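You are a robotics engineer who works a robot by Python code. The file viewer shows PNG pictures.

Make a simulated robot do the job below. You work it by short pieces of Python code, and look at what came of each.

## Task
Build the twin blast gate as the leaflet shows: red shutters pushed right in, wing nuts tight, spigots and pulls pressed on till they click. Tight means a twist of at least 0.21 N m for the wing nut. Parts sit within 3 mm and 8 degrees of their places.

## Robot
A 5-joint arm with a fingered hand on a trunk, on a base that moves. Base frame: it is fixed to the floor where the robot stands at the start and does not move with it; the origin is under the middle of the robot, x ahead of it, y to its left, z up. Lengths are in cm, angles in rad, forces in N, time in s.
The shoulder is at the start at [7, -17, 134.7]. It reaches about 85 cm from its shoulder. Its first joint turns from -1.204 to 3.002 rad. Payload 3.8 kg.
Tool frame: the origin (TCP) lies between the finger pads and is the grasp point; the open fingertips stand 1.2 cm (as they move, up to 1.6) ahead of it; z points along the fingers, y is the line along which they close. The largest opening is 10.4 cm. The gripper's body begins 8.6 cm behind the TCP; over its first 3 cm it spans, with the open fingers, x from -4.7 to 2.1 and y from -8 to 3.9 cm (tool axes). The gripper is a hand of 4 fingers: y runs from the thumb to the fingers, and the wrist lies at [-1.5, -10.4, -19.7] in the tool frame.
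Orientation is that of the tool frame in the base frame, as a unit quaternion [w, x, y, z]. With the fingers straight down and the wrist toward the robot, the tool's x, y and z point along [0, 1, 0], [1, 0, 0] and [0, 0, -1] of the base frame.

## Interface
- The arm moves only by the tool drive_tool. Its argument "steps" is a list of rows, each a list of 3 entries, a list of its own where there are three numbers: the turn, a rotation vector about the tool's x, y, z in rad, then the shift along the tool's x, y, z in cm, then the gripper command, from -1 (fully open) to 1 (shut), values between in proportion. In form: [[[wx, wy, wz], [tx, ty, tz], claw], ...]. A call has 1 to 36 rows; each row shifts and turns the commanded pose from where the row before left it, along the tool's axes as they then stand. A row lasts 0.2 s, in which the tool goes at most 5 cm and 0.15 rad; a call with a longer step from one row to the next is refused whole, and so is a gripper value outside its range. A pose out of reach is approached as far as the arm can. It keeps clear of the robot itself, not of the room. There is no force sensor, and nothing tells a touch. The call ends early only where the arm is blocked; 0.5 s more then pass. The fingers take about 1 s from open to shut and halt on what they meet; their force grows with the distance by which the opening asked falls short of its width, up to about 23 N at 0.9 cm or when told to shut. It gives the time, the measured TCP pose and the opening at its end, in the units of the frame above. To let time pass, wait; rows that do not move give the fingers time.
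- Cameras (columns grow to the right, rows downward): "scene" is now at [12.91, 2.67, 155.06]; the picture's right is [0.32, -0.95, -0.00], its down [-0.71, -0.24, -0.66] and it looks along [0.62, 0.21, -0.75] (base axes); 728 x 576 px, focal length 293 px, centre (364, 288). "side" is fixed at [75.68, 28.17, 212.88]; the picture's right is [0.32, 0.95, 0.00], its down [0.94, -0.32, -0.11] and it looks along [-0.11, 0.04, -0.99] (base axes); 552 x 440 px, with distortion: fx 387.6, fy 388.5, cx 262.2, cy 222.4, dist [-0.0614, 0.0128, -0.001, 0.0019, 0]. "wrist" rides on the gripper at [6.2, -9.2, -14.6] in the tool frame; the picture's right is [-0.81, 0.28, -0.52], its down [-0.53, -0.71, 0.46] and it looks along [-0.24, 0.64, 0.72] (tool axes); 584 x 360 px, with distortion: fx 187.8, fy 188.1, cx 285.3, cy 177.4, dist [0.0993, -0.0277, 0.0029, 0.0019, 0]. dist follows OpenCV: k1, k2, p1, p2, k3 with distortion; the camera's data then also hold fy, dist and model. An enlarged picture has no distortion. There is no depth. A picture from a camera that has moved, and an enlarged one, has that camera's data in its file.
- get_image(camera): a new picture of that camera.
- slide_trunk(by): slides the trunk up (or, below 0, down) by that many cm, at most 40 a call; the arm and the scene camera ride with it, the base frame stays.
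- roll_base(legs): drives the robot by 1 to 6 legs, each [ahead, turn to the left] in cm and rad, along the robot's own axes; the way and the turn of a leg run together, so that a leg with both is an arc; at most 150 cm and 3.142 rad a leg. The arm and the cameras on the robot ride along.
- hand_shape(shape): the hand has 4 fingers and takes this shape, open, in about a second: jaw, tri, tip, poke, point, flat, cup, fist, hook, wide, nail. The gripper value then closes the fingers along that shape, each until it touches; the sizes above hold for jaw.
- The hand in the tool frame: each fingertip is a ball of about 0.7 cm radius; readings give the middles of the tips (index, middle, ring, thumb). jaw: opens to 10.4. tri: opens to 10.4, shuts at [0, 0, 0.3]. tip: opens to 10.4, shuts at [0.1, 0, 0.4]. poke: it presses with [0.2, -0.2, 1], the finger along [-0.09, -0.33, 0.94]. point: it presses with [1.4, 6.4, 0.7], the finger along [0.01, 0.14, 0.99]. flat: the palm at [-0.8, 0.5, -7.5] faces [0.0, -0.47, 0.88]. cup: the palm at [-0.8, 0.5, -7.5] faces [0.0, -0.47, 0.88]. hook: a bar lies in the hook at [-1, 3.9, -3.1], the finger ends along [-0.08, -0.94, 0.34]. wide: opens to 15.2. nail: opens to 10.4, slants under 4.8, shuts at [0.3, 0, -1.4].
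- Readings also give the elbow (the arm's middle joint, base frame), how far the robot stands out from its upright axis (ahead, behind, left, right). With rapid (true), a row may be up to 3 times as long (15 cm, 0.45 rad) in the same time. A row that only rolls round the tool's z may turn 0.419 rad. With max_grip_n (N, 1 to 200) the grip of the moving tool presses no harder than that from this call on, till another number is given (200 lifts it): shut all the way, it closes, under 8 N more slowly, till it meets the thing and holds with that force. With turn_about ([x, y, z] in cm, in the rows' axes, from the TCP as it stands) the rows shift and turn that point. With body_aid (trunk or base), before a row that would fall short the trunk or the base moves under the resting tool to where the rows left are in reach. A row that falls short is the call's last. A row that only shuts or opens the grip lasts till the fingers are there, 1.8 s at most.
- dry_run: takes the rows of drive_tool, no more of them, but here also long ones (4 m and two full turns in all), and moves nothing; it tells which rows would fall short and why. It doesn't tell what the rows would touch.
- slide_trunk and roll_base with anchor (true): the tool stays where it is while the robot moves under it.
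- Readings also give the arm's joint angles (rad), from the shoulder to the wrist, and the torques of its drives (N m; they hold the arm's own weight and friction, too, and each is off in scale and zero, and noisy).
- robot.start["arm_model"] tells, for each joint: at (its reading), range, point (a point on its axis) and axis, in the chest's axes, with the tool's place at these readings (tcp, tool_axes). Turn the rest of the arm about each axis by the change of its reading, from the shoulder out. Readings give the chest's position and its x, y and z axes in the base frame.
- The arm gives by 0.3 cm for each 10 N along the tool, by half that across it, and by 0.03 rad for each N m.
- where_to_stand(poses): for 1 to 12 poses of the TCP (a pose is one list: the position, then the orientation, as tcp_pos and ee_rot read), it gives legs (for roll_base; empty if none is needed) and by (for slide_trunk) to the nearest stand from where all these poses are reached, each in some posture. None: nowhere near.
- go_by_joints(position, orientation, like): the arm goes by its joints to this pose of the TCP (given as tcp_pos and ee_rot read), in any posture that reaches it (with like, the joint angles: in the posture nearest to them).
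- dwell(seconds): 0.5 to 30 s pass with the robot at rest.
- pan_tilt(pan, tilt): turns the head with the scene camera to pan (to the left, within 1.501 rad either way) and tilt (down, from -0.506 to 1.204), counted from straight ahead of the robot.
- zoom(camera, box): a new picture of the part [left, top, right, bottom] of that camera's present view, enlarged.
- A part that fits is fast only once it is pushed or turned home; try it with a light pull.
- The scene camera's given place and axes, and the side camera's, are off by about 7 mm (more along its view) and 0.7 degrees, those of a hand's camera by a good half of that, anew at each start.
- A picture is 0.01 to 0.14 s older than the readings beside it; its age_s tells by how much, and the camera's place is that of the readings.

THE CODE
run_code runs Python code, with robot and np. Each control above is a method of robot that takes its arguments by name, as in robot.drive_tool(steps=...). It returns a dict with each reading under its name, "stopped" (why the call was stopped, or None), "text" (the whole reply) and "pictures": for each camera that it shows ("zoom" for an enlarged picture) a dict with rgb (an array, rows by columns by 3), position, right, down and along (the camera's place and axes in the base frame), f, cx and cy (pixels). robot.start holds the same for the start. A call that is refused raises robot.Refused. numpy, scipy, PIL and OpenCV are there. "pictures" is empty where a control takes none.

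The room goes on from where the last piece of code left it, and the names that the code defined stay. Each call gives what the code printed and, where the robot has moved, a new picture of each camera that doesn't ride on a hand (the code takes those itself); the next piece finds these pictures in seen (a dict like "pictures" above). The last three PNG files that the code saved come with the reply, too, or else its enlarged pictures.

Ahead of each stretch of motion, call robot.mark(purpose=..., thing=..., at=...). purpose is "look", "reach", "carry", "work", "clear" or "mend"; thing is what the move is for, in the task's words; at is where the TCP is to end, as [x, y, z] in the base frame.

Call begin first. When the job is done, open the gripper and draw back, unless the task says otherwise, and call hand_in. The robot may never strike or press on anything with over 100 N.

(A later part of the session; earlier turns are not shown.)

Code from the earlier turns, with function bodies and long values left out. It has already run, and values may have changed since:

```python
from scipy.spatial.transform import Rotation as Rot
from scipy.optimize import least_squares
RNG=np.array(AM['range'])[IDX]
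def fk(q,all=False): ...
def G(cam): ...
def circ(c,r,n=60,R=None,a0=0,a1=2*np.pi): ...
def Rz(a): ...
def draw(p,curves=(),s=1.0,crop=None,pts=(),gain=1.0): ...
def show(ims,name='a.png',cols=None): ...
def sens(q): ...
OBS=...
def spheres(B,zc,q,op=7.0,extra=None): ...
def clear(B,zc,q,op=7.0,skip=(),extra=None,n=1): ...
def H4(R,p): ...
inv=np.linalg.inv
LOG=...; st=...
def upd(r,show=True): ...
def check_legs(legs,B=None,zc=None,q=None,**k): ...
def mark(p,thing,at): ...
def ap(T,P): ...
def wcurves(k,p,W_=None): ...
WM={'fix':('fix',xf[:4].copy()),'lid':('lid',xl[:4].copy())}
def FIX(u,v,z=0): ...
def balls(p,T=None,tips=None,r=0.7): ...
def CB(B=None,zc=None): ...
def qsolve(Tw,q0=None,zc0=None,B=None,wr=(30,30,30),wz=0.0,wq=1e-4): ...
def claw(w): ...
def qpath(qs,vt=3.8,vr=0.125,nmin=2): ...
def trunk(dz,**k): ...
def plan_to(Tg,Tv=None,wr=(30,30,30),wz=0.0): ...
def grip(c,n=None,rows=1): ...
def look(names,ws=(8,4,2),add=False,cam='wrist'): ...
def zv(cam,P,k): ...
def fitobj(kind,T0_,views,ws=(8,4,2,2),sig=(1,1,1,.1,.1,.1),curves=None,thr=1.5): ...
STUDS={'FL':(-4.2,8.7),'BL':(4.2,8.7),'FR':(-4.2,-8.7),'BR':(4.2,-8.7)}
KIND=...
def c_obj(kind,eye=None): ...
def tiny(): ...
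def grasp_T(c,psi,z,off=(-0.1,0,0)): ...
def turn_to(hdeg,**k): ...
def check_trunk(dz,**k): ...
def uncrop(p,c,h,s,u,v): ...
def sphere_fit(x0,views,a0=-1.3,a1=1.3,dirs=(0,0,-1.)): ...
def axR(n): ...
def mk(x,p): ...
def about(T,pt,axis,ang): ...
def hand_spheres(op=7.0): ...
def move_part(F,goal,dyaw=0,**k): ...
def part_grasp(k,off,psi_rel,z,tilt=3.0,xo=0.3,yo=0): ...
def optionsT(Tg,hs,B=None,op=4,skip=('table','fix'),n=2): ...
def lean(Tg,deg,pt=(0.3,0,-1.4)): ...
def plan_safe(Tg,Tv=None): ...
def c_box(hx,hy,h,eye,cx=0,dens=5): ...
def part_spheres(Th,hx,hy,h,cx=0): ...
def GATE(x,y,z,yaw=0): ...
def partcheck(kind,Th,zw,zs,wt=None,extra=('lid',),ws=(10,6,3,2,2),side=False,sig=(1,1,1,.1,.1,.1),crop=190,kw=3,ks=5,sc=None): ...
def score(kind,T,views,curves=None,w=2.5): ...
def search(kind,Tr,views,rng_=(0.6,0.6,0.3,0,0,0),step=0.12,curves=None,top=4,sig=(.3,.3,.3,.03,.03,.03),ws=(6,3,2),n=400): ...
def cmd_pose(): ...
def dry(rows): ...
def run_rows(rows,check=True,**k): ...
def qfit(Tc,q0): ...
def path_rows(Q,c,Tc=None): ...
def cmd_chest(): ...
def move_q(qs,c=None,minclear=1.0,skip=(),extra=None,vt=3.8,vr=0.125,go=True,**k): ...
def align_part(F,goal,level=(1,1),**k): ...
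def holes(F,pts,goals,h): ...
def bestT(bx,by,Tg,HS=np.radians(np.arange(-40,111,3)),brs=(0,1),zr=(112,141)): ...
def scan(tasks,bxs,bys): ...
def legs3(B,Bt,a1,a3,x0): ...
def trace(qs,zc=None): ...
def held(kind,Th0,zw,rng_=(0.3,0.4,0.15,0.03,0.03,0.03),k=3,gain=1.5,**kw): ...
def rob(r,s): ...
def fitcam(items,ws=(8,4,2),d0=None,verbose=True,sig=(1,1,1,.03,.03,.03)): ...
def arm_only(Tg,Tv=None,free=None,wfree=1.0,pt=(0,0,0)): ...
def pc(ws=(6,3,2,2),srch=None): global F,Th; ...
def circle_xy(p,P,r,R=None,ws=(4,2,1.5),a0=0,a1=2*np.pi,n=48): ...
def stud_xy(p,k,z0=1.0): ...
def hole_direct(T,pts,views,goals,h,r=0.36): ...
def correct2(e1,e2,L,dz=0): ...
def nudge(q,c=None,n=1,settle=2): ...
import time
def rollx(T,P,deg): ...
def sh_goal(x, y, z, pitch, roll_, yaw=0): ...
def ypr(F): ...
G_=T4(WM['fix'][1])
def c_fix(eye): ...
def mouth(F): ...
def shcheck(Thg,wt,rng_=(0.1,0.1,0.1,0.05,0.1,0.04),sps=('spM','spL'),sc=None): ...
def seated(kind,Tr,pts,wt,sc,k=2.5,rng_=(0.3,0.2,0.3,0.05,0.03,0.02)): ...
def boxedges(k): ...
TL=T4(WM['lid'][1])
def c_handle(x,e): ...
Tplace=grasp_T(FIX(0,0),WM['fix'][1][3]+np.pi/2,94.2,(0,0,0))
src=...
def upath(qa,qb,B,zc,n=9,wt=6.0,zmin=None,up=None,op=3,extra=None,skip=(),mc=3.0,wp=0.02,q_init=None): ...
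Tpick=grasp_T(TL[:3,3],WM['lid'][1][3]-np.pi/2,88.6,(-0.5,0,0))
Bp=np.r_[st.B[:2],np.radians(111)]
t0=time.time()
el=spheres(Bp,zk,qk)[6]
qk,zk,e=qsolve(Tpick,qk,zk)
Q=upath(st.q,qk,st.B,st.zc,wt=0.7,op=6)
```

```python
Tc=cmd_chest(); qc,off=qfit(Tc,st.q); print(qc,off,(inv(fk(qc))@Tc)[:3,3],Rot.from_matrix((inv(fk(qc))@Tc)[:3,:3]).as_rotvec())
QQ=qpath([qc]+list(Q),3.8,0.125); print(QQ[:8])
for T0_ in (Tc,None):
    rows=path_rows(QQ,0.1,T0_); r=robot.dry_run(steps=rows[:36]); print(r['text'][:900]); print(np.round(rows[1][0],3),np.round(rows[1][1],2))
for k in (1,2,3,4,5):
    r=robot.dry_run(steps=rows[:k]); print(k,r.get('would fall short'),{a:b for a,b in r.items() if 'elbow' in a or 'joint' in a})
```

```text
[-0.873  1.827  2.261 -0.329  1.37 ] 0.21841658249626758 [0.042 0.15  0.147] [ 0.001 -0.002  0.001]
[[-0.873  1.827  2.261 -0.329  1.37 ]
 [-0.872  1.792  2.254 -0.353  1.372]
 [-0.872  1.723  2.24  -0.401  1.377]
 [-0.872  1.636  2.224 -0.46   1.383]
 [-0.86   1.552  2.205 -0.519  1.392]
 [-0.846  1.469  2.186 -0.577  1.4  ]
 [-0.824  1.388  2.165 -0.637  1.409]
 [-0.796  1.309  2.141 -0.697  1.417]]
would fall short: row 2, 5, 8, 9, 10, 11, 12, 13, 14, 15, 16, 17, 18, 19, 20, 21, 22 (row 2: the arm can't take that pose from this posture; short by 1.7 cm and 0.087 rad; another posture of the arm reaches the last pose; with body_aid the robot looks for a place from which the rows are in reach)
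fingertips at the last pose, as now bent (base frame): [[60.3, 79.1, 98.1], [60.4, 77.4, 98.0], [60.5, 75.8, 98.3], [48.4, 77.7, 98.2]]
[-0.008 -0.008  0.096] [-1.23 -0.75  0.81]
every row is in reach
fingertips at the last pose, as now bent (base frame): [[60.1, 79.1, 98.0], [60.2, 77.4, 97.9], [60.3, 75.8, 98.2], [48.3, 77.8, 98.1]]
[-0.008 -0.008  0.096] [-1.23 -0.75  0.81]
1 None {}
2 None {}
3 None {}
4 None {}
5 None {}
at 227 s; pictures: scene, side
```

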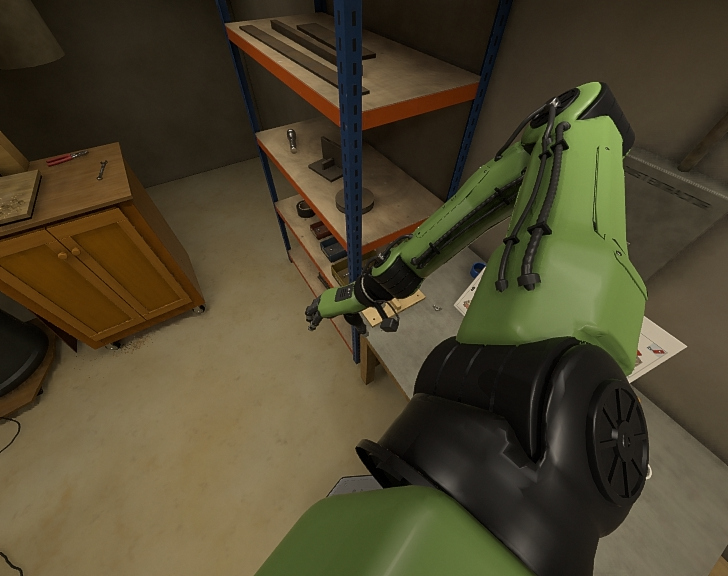

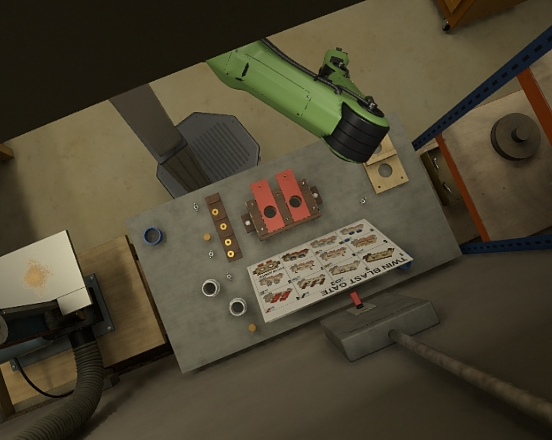

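```python
src='''
def move_q(qs,c=None,minclear=1.0,skip=(),extra=None,vt=3.8,vr=0.125,go=True,**k):
    Tc=cmd_chest(); qc,off=qfit(Tc,st.q); c=st.c if c is None else c; ok=False
    Tq=fk(qc); D=inv(Tq)@Tc
    part=lambda a:Tq@H4(Rot.from_rotvec(a*Rot.from_matrix(D[:3,:3]).as_rotvec()).as_matrix(),a*D[:3,3])
    for f in (1,0.85,0.7,1.1):
        Q=qpath([qc]+list(np.atleast_2d(qs)),vt*f,vr*f)
        for a in (0.4,0,1,-0.5,1.5):
            rows=path_rows(Q,c,part(a)); s=dry(rows)
            if not s: ok=True; break
        if ok: break
        print('dry:',s[:110])
    cl=min(clear(st.B,st.zc,q,max(st.w,2),skip+('legR','legL'),extra) for q in Q[1:])
    print('rows',len(Q)-1,'off',round(off,2),'share',a,'clear',round(cl[0],1),cl[1])
    if cl[0]<minclear: raise Exception('too close')
    if go: return run_rows(rows,**k)
'''
exec(src); open('lib23.py','w').write(src)
move_q(Q,claw(4.5))
print(st.tips)
look(['lid',('fix',FIX(0,8),3)])
show([draw(st.wr,wcurves('lid',st.wr)+balls(st.wr,st.Tv),s=1.6,gain=1.3)])
```

```text
rows 22 off 0.22 share 0.4 clear 7.0 lid
t232.3 tcp[54.45 77.98 98.19] psi3.40 tilt[0. 0.] w4.52 B[17.57 19.56] h110.29 zc145.5 q[ 0.227  0.665  1.293 -1.651  1.667] tau[ 7.01 14.73  3.98 -0.04  0.06]
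[[ 0.59  2.93  0.38]
 [-1.12  3.    0.42]
 [-2.74  3.07  0.09]
 [ 0.   -3.12  0.29]]
cam wrist [ 0.102  0.07   0.091  0.002 -0.006  0.005] 445 / 506 med 0.26
seen tcp [54.435 78.059 98.239] psi 3.4 tilt [0.41 0.12]
at 232 s; pictures: scene, side, a.png
```

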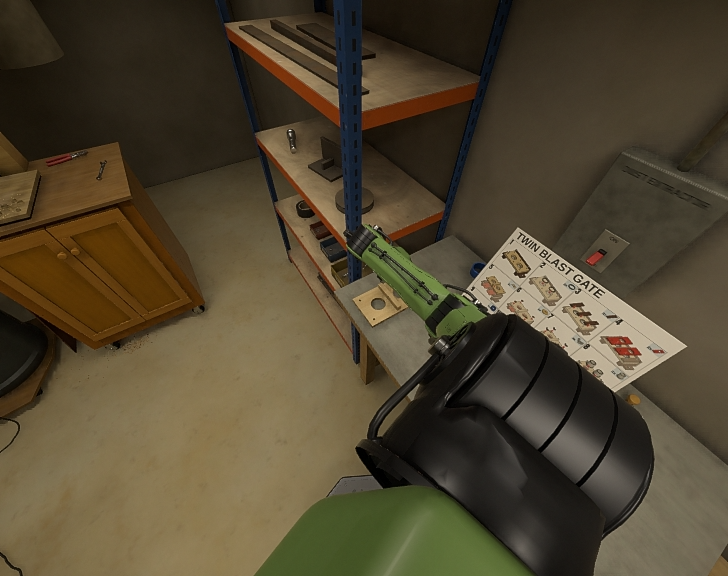

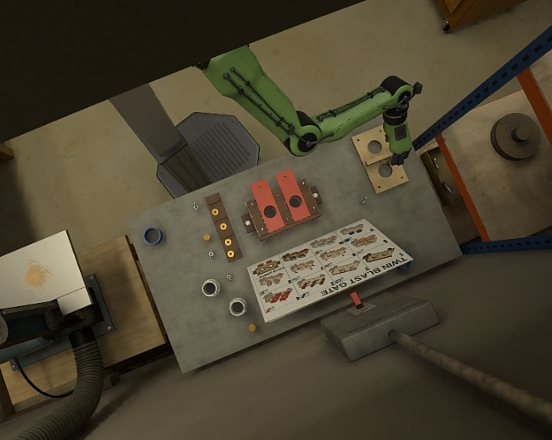

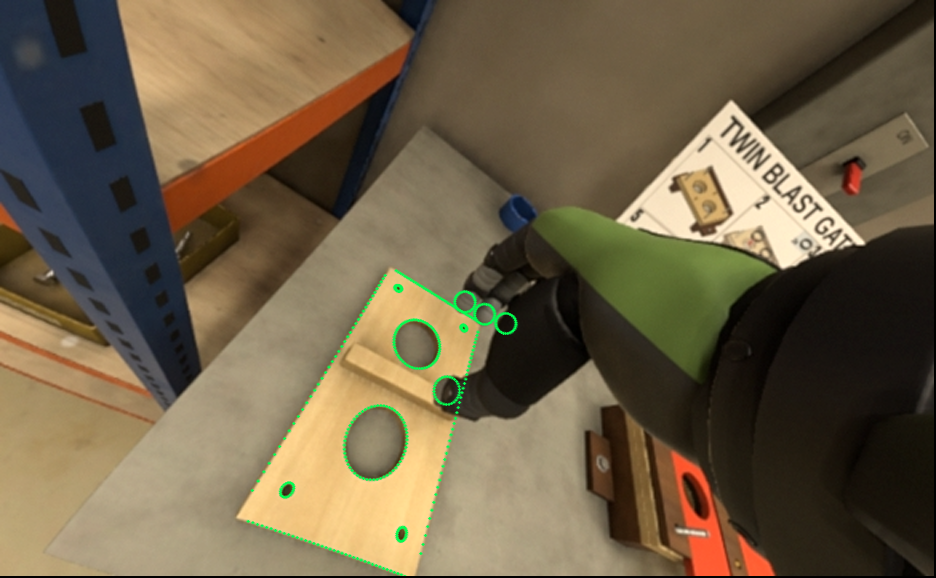

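```python
dz=88.6-st.Tv[2,3]; print(check_trunk(dz,op=4.5,skip=('table','lid')))
trunk(dz)
grip(1,15,rows=3)
mark('carry','lid',FIX(-0.5,0,3.4))
trunk(1.5); print(st.tips)
def c_lid2(e):
    C=c_box(6,10.5,1.1,e,dens=3)
    for s in (1,-1):
        C.append(circ([0,s*4.35,0],2.425,60))
        for t in (1,-1): C.append(circ([t*4.2,s*8.7,0],0.36,24))
    return C
KIND['lid']=c_lid2
Thl0=inv(Tpick)@TL
Thl=held('lid',Thl0,[[3,6,0],[3,-5,0]],rng_=(0.2,0.2,0.2,0.04,0.04,0.04),k=2.0)
print(Thl0[:3,3])
```

```text
(4.793995600732245, 'legR')
t233.9 tcp[54.5  78.12 88.69] psi3.49 tilt[-0.09  0.24] w4.52 B[17.37 19.49] h110.29 zc135.79 q[ 0.23   0.667  1.292 -1.651  1.663] tau[ 6.65 13.64  3.52  0.01  0.11]
t236.5 tcp[54.47 78.03 88.78] psi3.49 tilt[-0.    0.16] w0.63 B[17.37 19.49] h110.28 zc135.8 q[ 0.229  0.667  1.292 -1.651  1.665] tau[ 7.67 14.    4.04  0.12  0.04]
tips [[0.87, 0.82, 0.52], [-1.17, 0.96, 0.37], [-2.73, 1.12, 0.0], [0.14, -1.56, 0.3]]
t237.4 tcp[54.45 78.14 90.01] psi3.40 tilt[-0.    0.16] w0.63 B[17.41 19.68] h110.29 zc137.36 q[ 0.225  0.665  1.293 -1.649  1.667] tau[ 8.08 15.74  4.67 -0.1  -0.01]
[[ 0.87  0.82  0.52]
 [-1.17  0.96  0.37]
 [-2.82  1.12  0.02]
 [ 0.14 -1.56  0.3 ]]
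scores [360, 359, 359, 359]
[ 0. -0.  0.  0. -0. -0.] wrist:209/438 med0.11 wrist:174/438 med0.19
in tool [-0.489 -0.356  1.63 ] world tilt [ 0.1 -0.9] vs guess [ 0.2 -0.9  1.4]
[-0.5    0.     1.499]
at 237 s; pictures: scene, side, a.png
```

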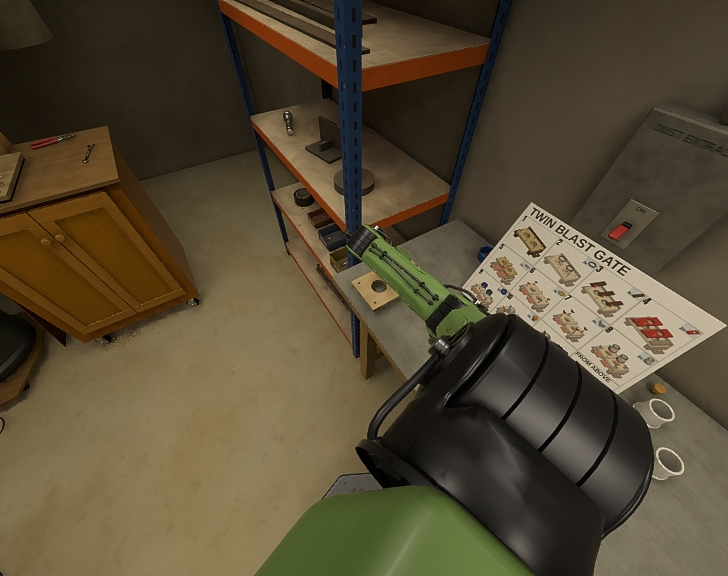

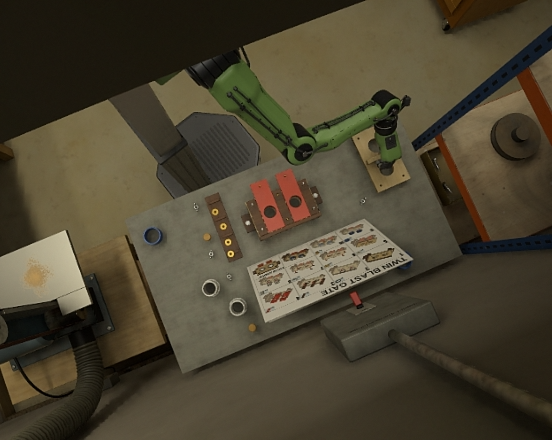

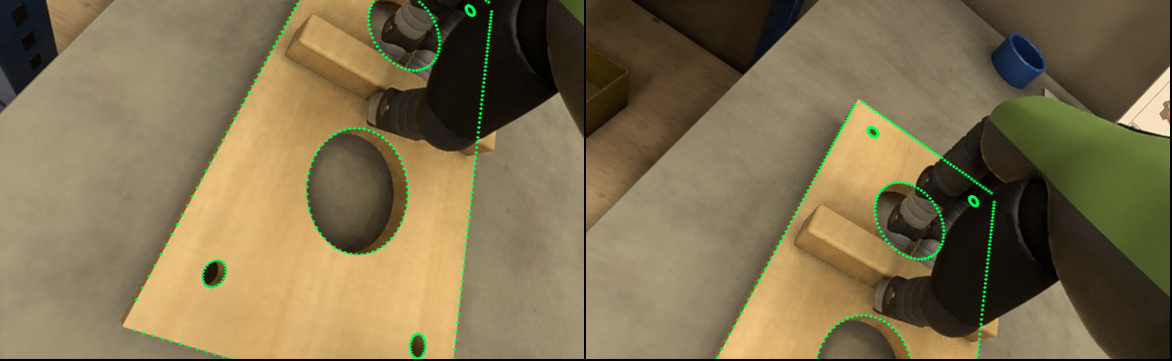

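```python
Tpl=GATE(0,0,2.0,np.pi)@inv(Thl); print(Tpl[:3,3])
Bt=np.r_[st.B[:2],np.radians(64)]
qp,zp,e=qsolve(Tpl,[-0.89,1.9,2.2,-0.3,1.5],131,B=Bt); print(qp,zp,e,sens(qp))
exl=part_spheres(Thl,6,10.5,1.1); del OBS['lid']
trunk(7.0)
Q=upath(st.q,qp,st.B,st.zc,wt=2.0,op=1.5,extra=exl,zmin=94)
move_q(Q,extra=exl,vr=0.11)
turn_to(63.5,op=1.5,extra=exl); print(st.tips)
Thl2=held('lid',Thl,[[3,6,0],[3,-5,0]],rng_=(0.1,0.1,0.1,0.04,0.04,0.04),k=2.0)
F=inv(G_)@st.Tv@Thl2@H4(Rz(np.pi),[0,0,0]); print(F[:3,3],ypr(F))
```

```text
[59.471 41.064 94.526]
[-0.876  1.908  2.245 -0.378  1.508] 130.99862872803286 (np.float64(0.0), array([0., 0., 0.])) (np.float64(0.07969156339902561), np.float64(1.0684277328081675), np.float64(0.05051173991997314))
t238.8 tcp[54.56 78.08 96.98] psi3.40 tilt[-0.    0.16] w0.65 B[17.51 19.65] h110.29 zc144.4 q[ 0.227  0.665  1.29  -1.648  1.665] tau[ 7.81 15.92  4.92 -0.11 -0.03]
[53. 75. 95.] psi 15 tilt 1 (6.6, 'table') | [51. 71. 94.] psi 26 tilt 1 (5.4, 'table') | [50. 68. 94.] psi 38 tilt 2 (5.2, 'table') | [48. 65. 95.] psi 51 tilt 2 (5.8, 'table') | [47. 63. 96.] psi 64 tilt 2 (4.9, 'fix') | [45. 62. 98.] psi 79 tilt 1 (5.5, 'fix') | [ 42.  62. 100.] psi 94 tilt 1 (6.8, 'stud0') | [ 39.  63. 102.] psi 109 tilt 0 (10.3, 'stud0') | [ 35.  64. 105.] psi 124 tilt 0 (13.5, 'sander') | [ 31.  65. 108.] psi 138 tilt 0 (13.5, 'sander') | 
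rows 24 off 0.08 share 0.4 clear 4.9 fix
t244.2 tcp[ 31.1   64.67 107.81] psi138.52 tilt[-0.97  0.19] w0.62 B[17.53 19.61] h110.29 zc144.43 q[-0.878  1.906  2.248 -0.382  1.506] tau[6.11 9.22 1.19 0.11 0.09]
base clear 4.9 legR [17.53  19.61   1.108]
t246.9 tcp[ 59.78  40.43 107.73] psi91.49 tilt[-0.92 -0.01] w0.62 B[17.49 19.62] h63.17 zc144.43 q[-0.878  1.906  2.248 -0.384  1.508] tau[6.91 9.9  0.87 0.12 0.07]
[[ 0.1   0.95  0.46]
 [-1.07  0.91  0.37]
 [-2.86  0.91 -0.1 ]
 [-0.21 -1.56  0.31]]
scores [143, 141, 140, 139]
[-0.113 -0.001 -0.021  0.003  0.004 -0.026] wrist:142/438 med0.55 wrist:121/438 med0.54
in tool [-0.765 -0.403  1.582] world tilt [1.5 1.5] vs guess [ 1.5 -1.6 -4.5]
[ 0.467 -0.73  15.461] [-5.4  -1.48  1.53]
at 247 s; pictures: scene, side, a.png
```

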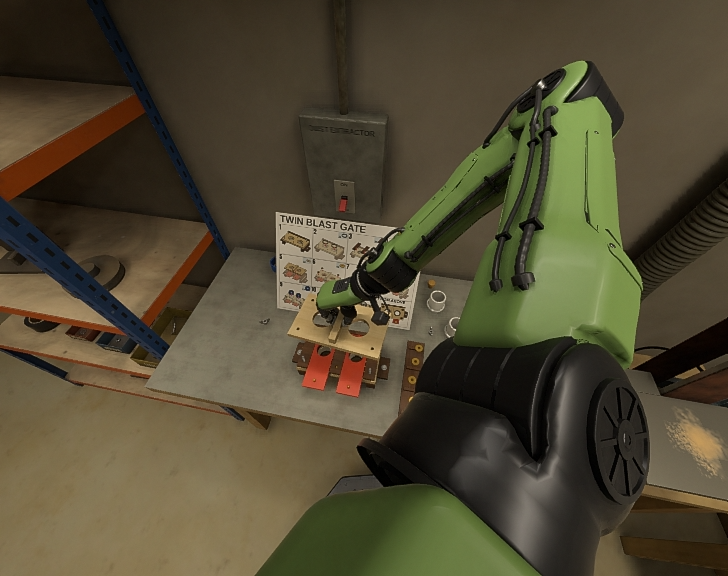

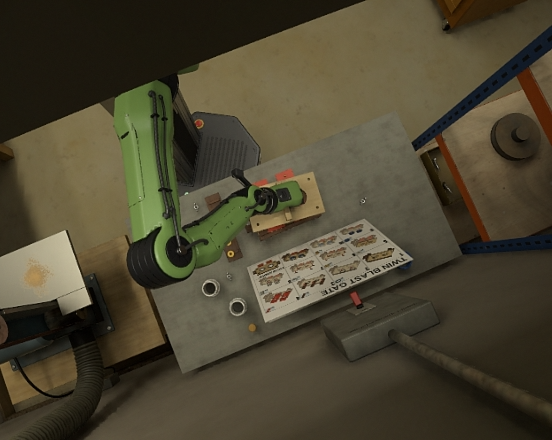

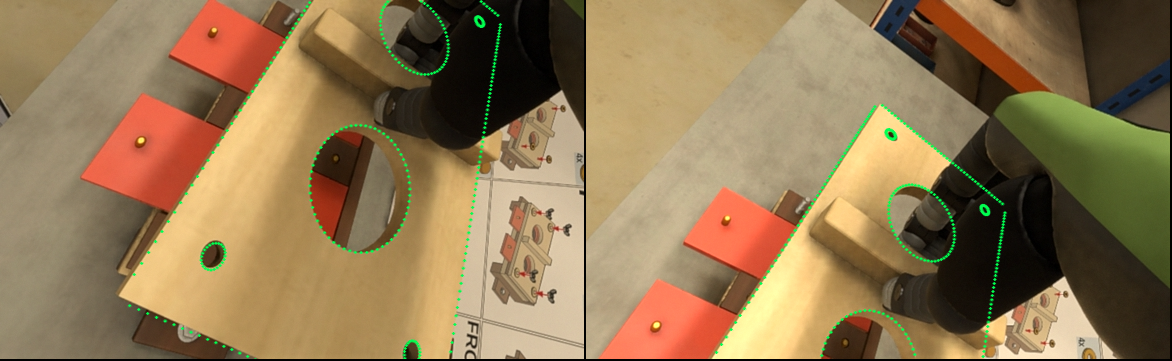

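```python
Thl2=held('lid',Thl2,[[3,6,0],[3,-5,0]],rng_=(0.3,0.2,0.2,0.05,0.05,0.05),k=2.0,top=6,n=800)
RZ180=H4(Rz(np.pi),[0,0,0]); Thl3=Thl2@RZ180
wt=[('shL',FIX(-8,4.4,0.9),4),('shR',FIX(-8,-4.3,0.9),3)]
look(wt); look([('fix',FIX(-2,0),5),'shL','shR','spig1'],cam='scene')
Tr=st.Tv@Thl3; vs=[zv('wrist',ap(Tr,z),2.2) for z in ([-3,-6,0],[-3,5,0])]+[zv('scene',Tr[:3,3],5),zv('side',Tr[:3,3],6)]
T,C=fitobj('lid',Tr,vs,ws=(8,5,3,2,2)); F=inv(G_)@T; Thl3=inv(st.Tv)@T; print(F[:3,3],ypr(F),Thl3[:3,3])
show([draw(v,c,gain=1.1) for v,c in zip(vs,C)],cols=2)
```

```text
scores [336, 336, 336, 336, 336, 336]
[-0.  0.  0.  0.  0. -0.] wrist:210/438 med0.12 wrist:173/438 med0.20
in tool [-0.837 -0.392  1.64 ] world tilt [1.  1.3] vs guess [-0.2  0.5 -0.6]
cam wrist [-0.042  0.017 -0.095  0.001 -0.001  0.   ] 246 / 286 med 0.15
seen tcp [ 59.636  40.341 107.966] psi 91.49 tilt [-0.95  0.19]
cam scene [ 0.043 -0.007 -0.027  0.    -0.001 -0.   ] 789 / 929 med 0.34
[ 0.039  0.026 -0.12   0.    -0.007 -0.002] wrist:154/438 med0.56 wrist:111/438 med0.75 scene:406/507 med0.23 side:299/438 med0.28
[ 0.499 -0.771 15.316] [-6.07 -0.59  1.35] [-0.873 -0.372  1.761]
at 247 s; pictures: a.png
```

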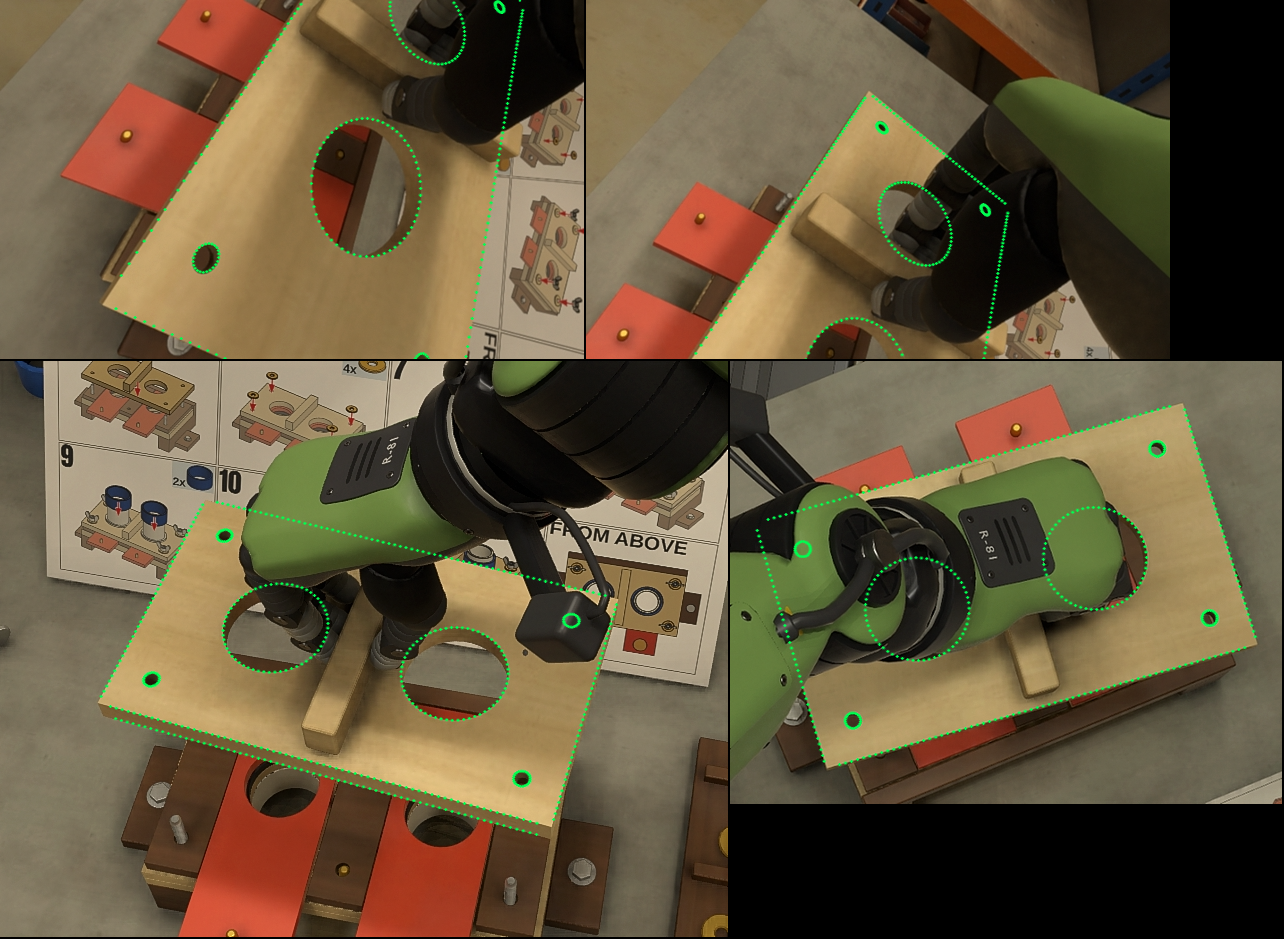

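```python
align_part(F,[0,0,5.2])
print(st.tips)
def lidcheck(Th,ws=(8,5,3,2,2),showit=True):
    look(wt+[('fix',FIX(-4,-9,-1),3)]); look([('fix',FIX(-3,0),5),'shL','shR','spig1'],cam='scene')
    Tr=st.Tv@Th; vs=[zv('wrist',ap(Tr,z),2.2) for z in ([-3,-6,0],[-3,5,0])]+[zv('scene',Tr[:3,3],5),zv('side',Tr[:3,3],6)]
    T,C=fitobj('lid',Tr,vs,ws=ws); F=inv(G_)@T; Tn=inv(st.Tv)@T; print(F[:3,3],ypr(F),'tool',Tn[:3,3])
    for k,c in STUDS.items(): print(k,(ap(F,[c[0],c[1],-1.1])-[c[0],c[1],3.3]).round(2),end=' ')
    print()
    ims=[]
    for k,c in STUDS.items():
        P=ap(T,[c[0],c[1],0]); v=zv('side',P,6); ims.append(draw(v,gain=1.5,crop=(P,28),s=5,pts=[FIX(c[0],c[1],3.3)]))
    if showit: show([draw(vs[0],C[0],gain=1.1),draw(vs[2],C[2],gain=1.1,crop=(T[:3,3],260),s=0.7)],cols=2); show(ims,'b.png')
    return Tn,F
Thl4,F=lidcheck(Thl3)
```

```text
dq [ 0.021 -0.001 -0.006  0.071 -0.085] trunk -10.77 err (np.float64(0.0), array([-0., -0., -0.]))
t248.2 tcp[ 59.13  41.06 108.58] psi97.59 tilt[-1.58  1.39] w0.58 B[17.41 19.42] h63.22 zc144.3 q[-0.855  1.906  2.241 -0.311  1.422] tau[ 6.83 10.09  1.29  0.08  0.12]
t250.0 tcp[59.09 41.02 97.85] psi97.70 tilt[-1.59  1.39] w0.57 B[17.33 19.58] h63.21 zc133.72 q[-0.857  1.906  2.239 -0.309  1.422] tau[6.05 8.6  1.18 0.15 0.06]
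[[ 0.69  0.89  0.5 ]
 [-1.24  1.02  0.43]
 [-2.74  1.08  0.05]
 [-0.02 -1.6   0.31]]
cam wrist [-0.013  0.004 -0.054  0.002 -0.001 -0.001] 241 / 317 med 0.36
seen tcp [59.12  40.994 97.965] psi 97.75 tilt [-1.65  1.64]
cam scene [ 0.04  -0.034 -0.022  0.    -0.001 -0.001] 464 / 610 med 0.43
[-0.32  -0.017 -0.071 -0.026  0.038  0.069] wrist:138/438 med0.54 wrist:107/438 med0.98 scene:352/507 med0.35 side:304/438 med0.32
[-0.236  0.041  5.245] [ 4.12 -2.18  1.25] tool [-0.551 -0.37   1.824]
FL [-0.89 -0.31  0.82] BL [-0.92  0.29  0.5 ] FR [ 0.37 -0.26  1.2 ] BR [0.34 0.34 0.88]
at 250 s; pictures: scene, side, a.png, b.png
```

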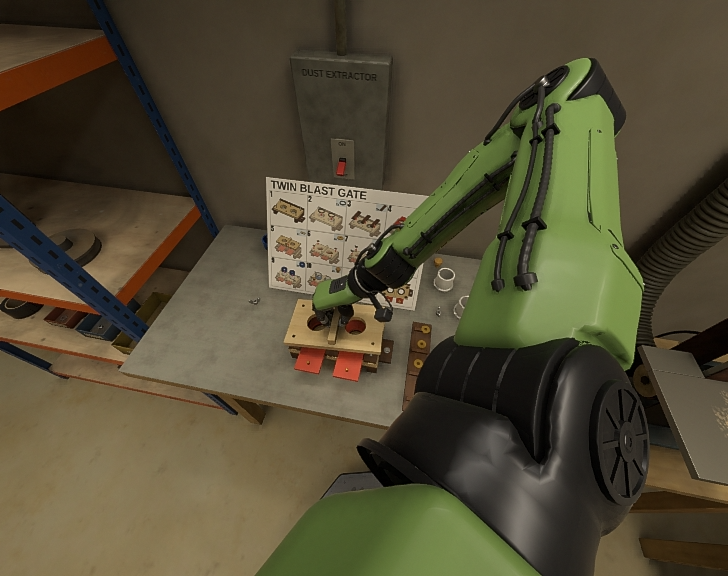

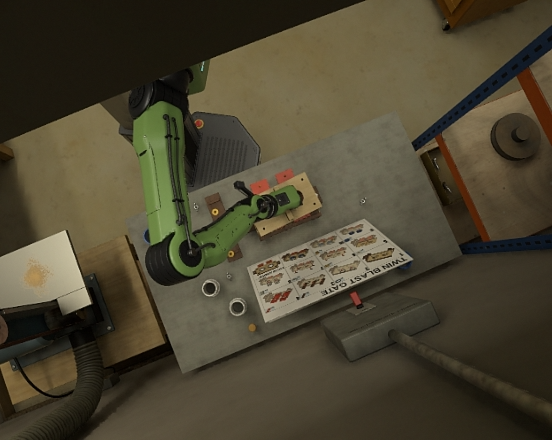

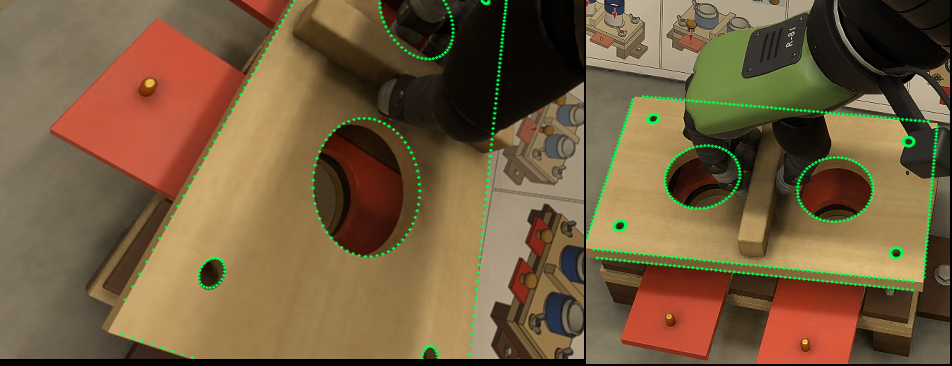

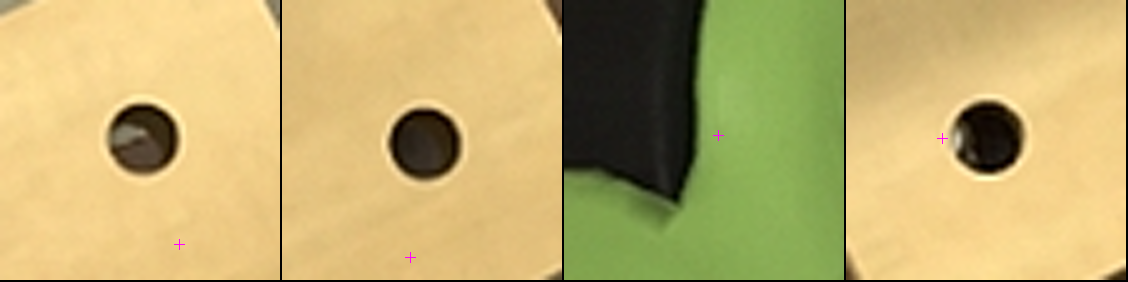

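```python
for l in LOG[-11:]: print(l['time_s'],l['grip_width'],l['fingertips'])
print(st.r['text'])
```

```text
224.2 9.68 [[0.5, 5.82, 0.3], [-1.15, 5.5, 0.45], [-2.77, 5.06, 0.17], [0.09, -5.8, 0.25]]
227.3 9.9 [[0.55, 5.92, 0.34], [-1.08, 5.86, 0.43], [-2.76, 5.85, 0.06], [0.03, -6.04, 0.15]]
232.3 4.52 [[0.59, 2.93, 0.38], [-1.12, 3.0, 0.42], [-2.74, 3.07, 0.09], [0.0, -3.12, 0.29]]
233.9 4.52 [[0.59, 2.93, 0.38], [-1.12, 3.0, 0.42], [-2.74, 3.07, 0.09], [0.0, -3.12, 0.29]]
236.5 0.63 [[0.87, 0.82, 0.52], [-1.17, 0.96, 0.37], [-2.73, 1.12, 0.0], [0.14, -1.56, 0.3]]
237.4 0.63 [[0.87, 0.82, 0.52], [-1.17, 0.96, 0.37], [-2.82, 1.12, 0.02], [0.14, -1.56, 0.3]]
238.8 0.65 [[0.17, 1.04, 0.47], [-1.07, 0.91, 0.37], [-2.86, 0.91, -0.1], [-0.06, -1.61, 0.3]]
244.2 0.62 [[0.1, 0.95, 0.46], [-1.07, 0.91, 0.37], [-2.86, 0.91, -0.1], [-0.21, -1.56, 0.31]]
246.9 0.62 [[0.1, 0.95, 0.46], [-1.07, 0.91, 0.37], [-2.86, 0.91, -0.1], [-0.21, -1.56, 0.31]]
248.2 0.58 [[0.73, 1.02, 0.51], [-1.22, 1.02, 0.51], [-2.74, 1.08, 0.05], [0.07, -1.49, 0.3]]
250.0 0.57 [[0.69, 0.89, 0.5], [-1.24, 1.02, 0.43], [-2.74, 1.08, 0.05], [-0.02, -1.6, 0.31]]
time_s: 250.0
tcp_pos: [59.09, 41.02, 97.85]
ee_rot: [0.013, -0.067, 0.998, 0.013]
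grip_width: 0.57
shape: jaw
fingertips: [[0.69, 0.89, 0.5], [-1.24, 1.02, 0.43], [-2.74, 1.08, 0.05], [-0.02, -1.6, 0.31]]
joint angles: [-0.857, 1.906, 0.0, 2.239, 0.0, -0.309, 1.422]
joint torques: [6.05, 8.6, -0.23, 1.18, -0.01, 0.15, 0.06]
elbow: [68.65, 12.83, 138.65]
trunk travel left (down, up): [-78.8, 15.2]
robot x, y, heading: [17.47, 19.47, 1.101]
stands out: [43.8, 27.2, 30.9, 56.8]
chest position: [17.33, 19.58, 133.72]
chest axes: [[0.4507, 0.8927, 0.0], [-0.8927, 0.4507, 0.0001], [0.0001, -0.0001, 1.0]]
head pan, tilt: [-0.85, 0.901]
at 250 s; pictures: none, as the robot has not moved
```

```python
grip(1,8,rows=3)
for i in range(2):
    upd(robot.dwell(seconds=0.6),show=False); print(st.r['time_s'],st.w,st.tips.tolist())
st.wr=G('wrist'); Thl4=held('lid',Thl4,[[-3,-6,0],[-3,5,0]],rng_=(0.3,0.2,0.2,0.04,0.04,0.08),k=2.0,top=6,n=800)
F=inv(G_)@st.Tv@Thl4; print(F[:3,3],ypr(F))
```

```text
t251.0 tcp[59.13 41.   97.8 ] psi97.70 tilt[-1.59  1.39] w0.53 B[17.37 19.58] h63.21 zc133.72 q[-0.857  1.904  2.239 -0.309  1.421] tau[6.58 9.24 1.75 0.08 0.06]
tips [[0.68, 0.92, 0.45], [-1.06, 1.01, 0.48], [-2.74, 1.08, 0.05], [-0.08, -1.77, 0.38]]
251.6 0.64 [[0.54, 0.88, 0.46], [-1.23, 0.95, 0.37], [-2.71, 1.12, -0.01], [-0.11, -1.66, 0.27]]
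252.2 0.64 [[0.54, 0.88, 0.46], [-1.23, 0.95, 0.37], [-2.71, 1.12, -0.01], [-0.11, -1.66, 0.27]]
scores [426, 426, 426, 426, 420, 420]
[-0.    -0.     0.001 -0.     0.    -0.   ] wrist:254/507 med0.17 wrist:238/507 med0.23
in tool [-0.549 -0.429  1.702] world tilt [3.6 0.9] vs guess [1.  1.6 1.4]
[-0.148 -0.032  5.291] [ 5.33 -3.73  0.29]
at 252 s; pictures: scene, side, a.png
```

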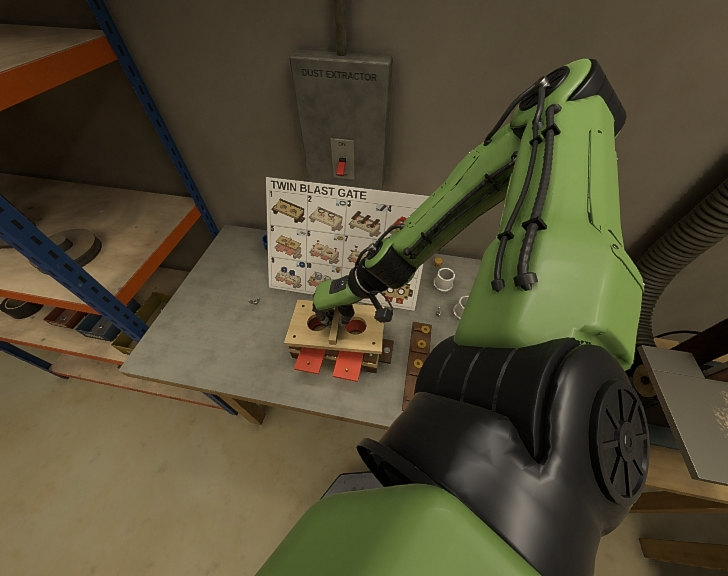

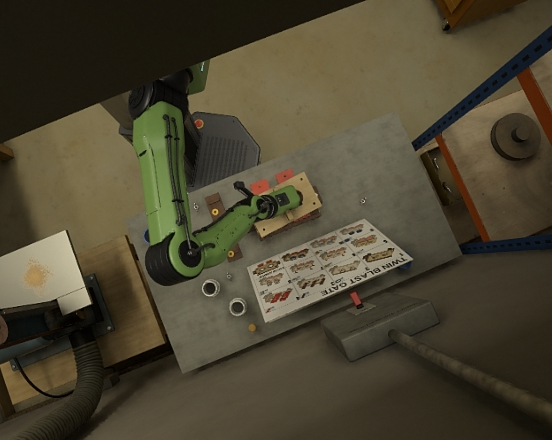

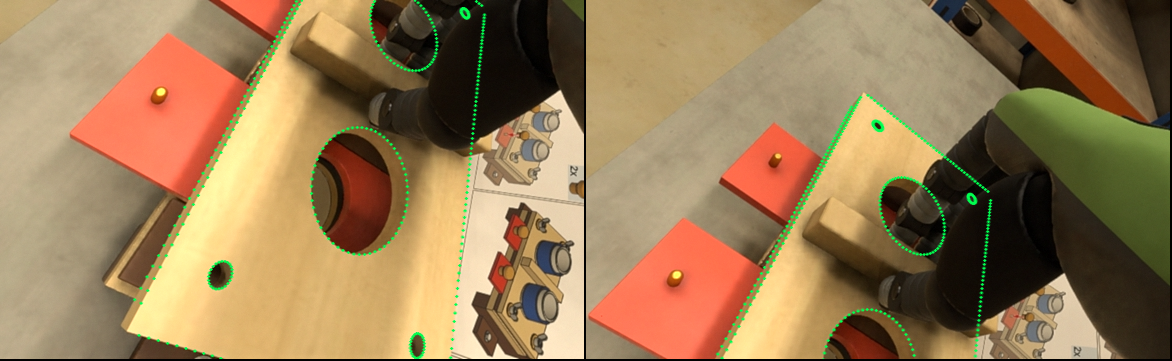

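```python
Thl4,F=lidcheck(Thl4,showit=False)
G2=G_@H4(np.eye(3),[0,0,4.9])@inv(F)@inv(G_)@st.Tv
q,dz=plan_to(G2,st.Tv); print('tcp z after the arm step',G2[2,3]-dz,'goal',G2[2,3])
```

```text
cam wrist [-0.03   0.024 -0.075  0.002 -0.001  0.   ] 244 / 333 med 0.37
seen tcp [59.153 40.93  97.911] psi 97.69 tilt [-1.58  1.62]
cam scene [ 0.048 -0.02  -0.048  0.    -0.001 -0.   ] 455 / 624 med 0.42
[ 0.036  0.034 -0.126  0.    -0.014 -0.001] wrist:178/507 med0.56 wrist:174/507 med0.59 scene:339/507 med0.37 side:306/438 med0.25
[-0.188 -0.054  5.183] [ 5.36 -3.02  0.23] tool [-0.572 -0.399  1.831]
FL [-1.04 -0.49  0.97] BL [-1.08  0.29  0.53] FR [ 0.59 -0.42  1.04] BR [0.55 0.37 0.6 ] 
dq [ 0.013 -0.004  0.074 -0.168  0.041] trunk -1.12 err (np.float64(0.0), array([0., 0., 0.]))
tcp z after the arm step 98.71451219351678 goal 97.59450076356515
at 252 s; pictures: 1216_zoom.png, 1217_zoom.png, 1218_zoom.png
```

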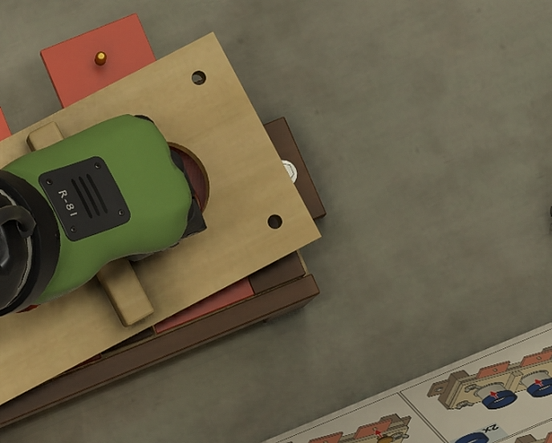

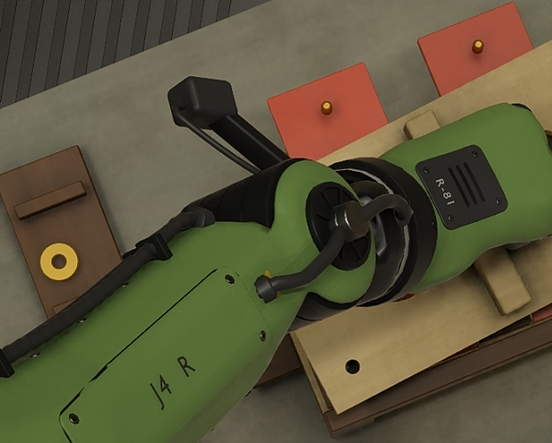

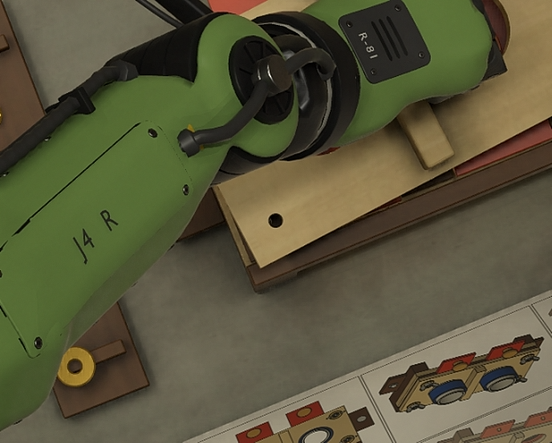

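```python
nudge(q,n=4); trunk(dz); print(st.tips)
Thl5,F=lidcheck(Thl4)
```

```text
t253.6 tcp[59.29 41.07 98.56] psi92.35 tilt[-4.61  1.51] w0.63 B[17.42 19.62] h63.21 zc133.73 q[-0.845  1.909  2.314 -0.48   1.47 ] tau[6.   8.92 1.11 0.03 0.04]
t254.4 tcp[59.14 41.   97.49] psi92.14 tilt[-4.61  1.75] w0.59 B[17.52 19.72] h63.21 zc132.46 q[-0.841  1.902  2.316 -0.482  1.464] tau[6.27 9.01 1.62 0.01 0.03]
[[ 0.54  0.88  0.46]
 [-1.23  0.95  0.37]
 [-2.8   1.16  0.  ]
 [ 0.01 -1.69  0.41]]
cam wrist [-0.019 -0.006 -0.045  0.002 -0.002 -0.   ] 256 / 334 med 0.33
seen tcp [59.192 41.137 97.601] psi 92.4 tilt [-4.66  1.91]
cam scene [ 0.068 -0.011 -0.011  0.    -0.001 -0.   ] 450 / 641 med 0.48
[-0.034 -0.013 -0.008  0.005  0.013 -0.006] wrist:190/507 med0.56 wrist:156/507 med0.56 scene:340/507 med0.44 side:287/438 med0.20
[-0.103  0.086  4.899] [-0.36 -0.68 -0.28] tool [-0.538 -0.412  1.836]
FL [-0.06  0.12  0.59] BL [-0.06  0.06  0.49] FR [-0.17  0.12  0.51] BR [-0.17  0.06  0.41]
at 254 s; pictures: scene, side, a.png, b.png
```

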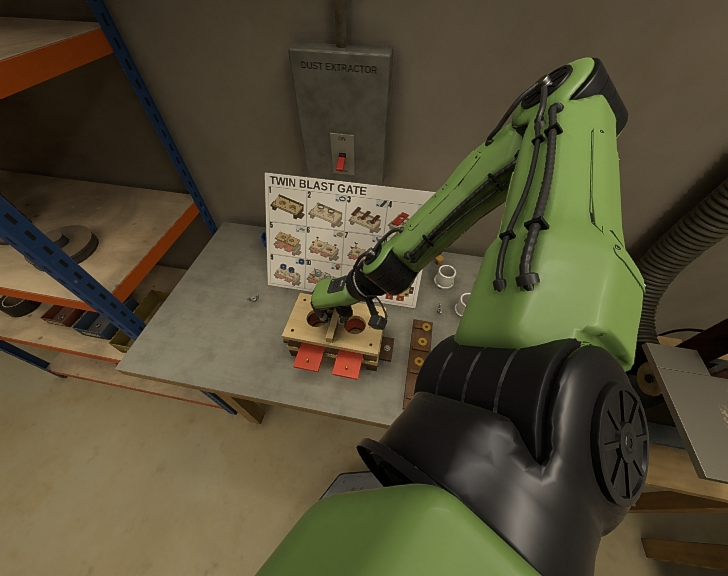

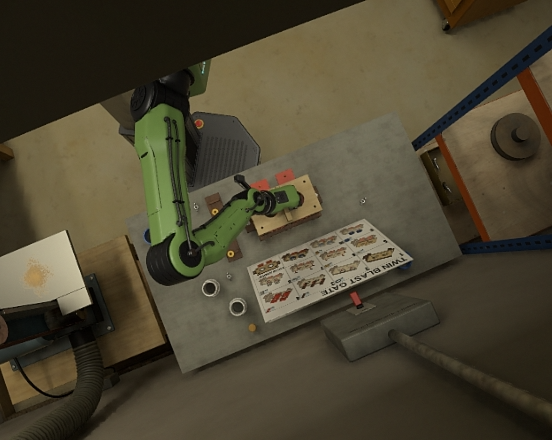

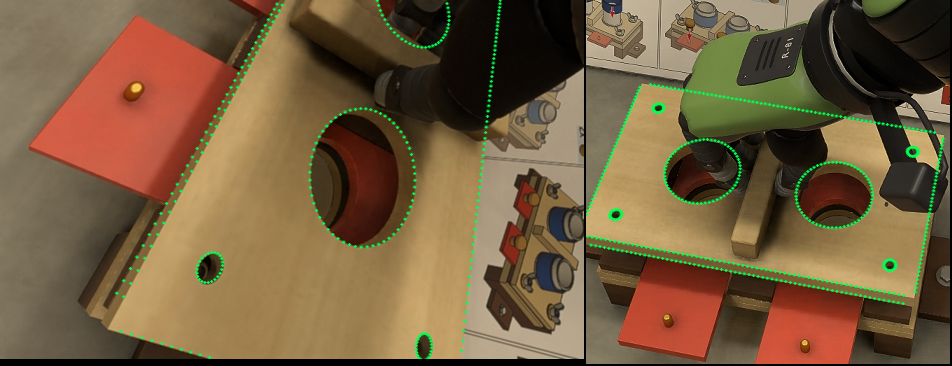

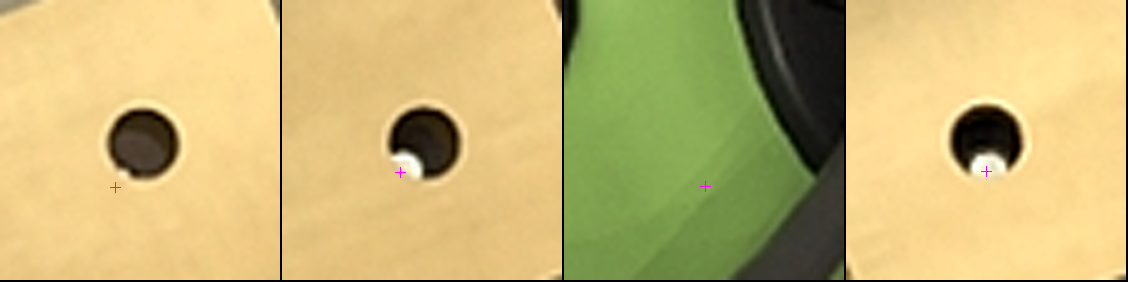

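```python
def lidholes(F,keys=('FL','BL','BR'),cams=('side',)):
    T=G_@F; A=[];b=[]
    for k in keys:
        c=STUDS[k]; P=ap(T,[c[0],c[1],0])
        for cam in cams:
            v=zv(cam,P,6); X,rr=circle_xy(v,P,0.36,T[:3,:3]); e=ap(inv(G_),X-T[:3,2]*1.1)-[c[0],c[1],3.3]; print(k,cam,e.round(3),'r',round(rr,3))
            A+=[[1,0,-c[1]],[0,1,c[0]]]; b+=list(e[:2])
    x=np.linalg.lstsq(np.array(A),np.array(b),rcond=None)[0]; print('offset',x[:2].round(3),'yaw',np.degrees(x[2]).round(2)); return x
x=lidholes(F); lidholes(F,('FL','BL','FR'),('scene',)); tiny()
```

```text
FL side [-0.055  0.139  0.592] r 0.36
BL side [-0.049  0.07   0.492] r 0.358
BR side [-0.157  0.065  0.407] r 0.358
offset [-0.106  0.1  ] yaw -0.37
FL scene [-0.048  0.135  0.592] r 0.363
BL scene [-0.076  0.055  0.492] r 0.36
FR scene [-0.205  0.105  0.507] r 0.361
offset [-0.133  0.087] yaw -0.47
at 254 s; pictures: t.png
```

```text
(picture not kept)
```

```python
def lidgoal(x,dz=0):
    return G_@H4(Rz(-x[2]),[-x[0],-x[1],dz])@inv(G_)@st.Tv
q,dz=plan_to(lidgoal(x),st.Tv); print(dz)
nudge(q); print(st.tips)
Thl5,F=lidcheck(Thl5); x=lidholes(F)
```

```text
dq [-0.002 -0.008 -0.007  0.011 -0.013] trunk 0.19 err (np.float64(0.0), array([-0., -0., -0.]))
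0.18967221386535016
t255.5 tcp[59.38 41.02 97.24] psi92.71 tilt[-4.62  1.84] w0.59 B[17.55 19.7 ] h63.21 zc132.47 q[-0.845  1.899  2.307 -0.466  1.454] tau[ 7.06  9.86  1.91 -0.04  0.09]
[[ 0.54  0.88  0.46]
 [-1.23  0.95  0.37]
 [-2.8   1.16  0.  ]
 [ 0.01 -1.69  0.41]]
cam wrist [ 0.038  0.01  -0.016  0.001  0.    -0.   ] 252 / 343 med 0.33
seen tcp [59.409 41.016 97.487] psi 92.78 tilt [-4.67  1.94]
cam scene [ 0.045 -0.046 -0.131  0.001 -0.001 -0.   ] 455 / 648 med 0.46
[-0.003  0.013 -0.016  0.001  0.001  0.001] wrist:185/507 med0.56 wrist:151/507 med0.48 scene:344/507 med0.33 side:283/438 med0.19
[ 0.106 -0.031  4.77 ] [ 0.08 -0.7  -0.38] tool [-0.533 -0.4    1.852]
FL [ 0.08 -0.03  0.48] BL [ 0.08 -0.02  0.38] FR [ 0.1  -0.03  0.36] BR [ 0.1  -0.02  0.26] 
FL side [ 0.086 -0.023  0.479] r 0.365
BL side [ 0.088 -0.017  0.376] r 0.361
BR side [ 0.116 -0.011  0.261] r 0.361
offset [ 0.101 -0.019] yaw 0.09
at 255 s; pictures: scene, side, a.png, b.png
```

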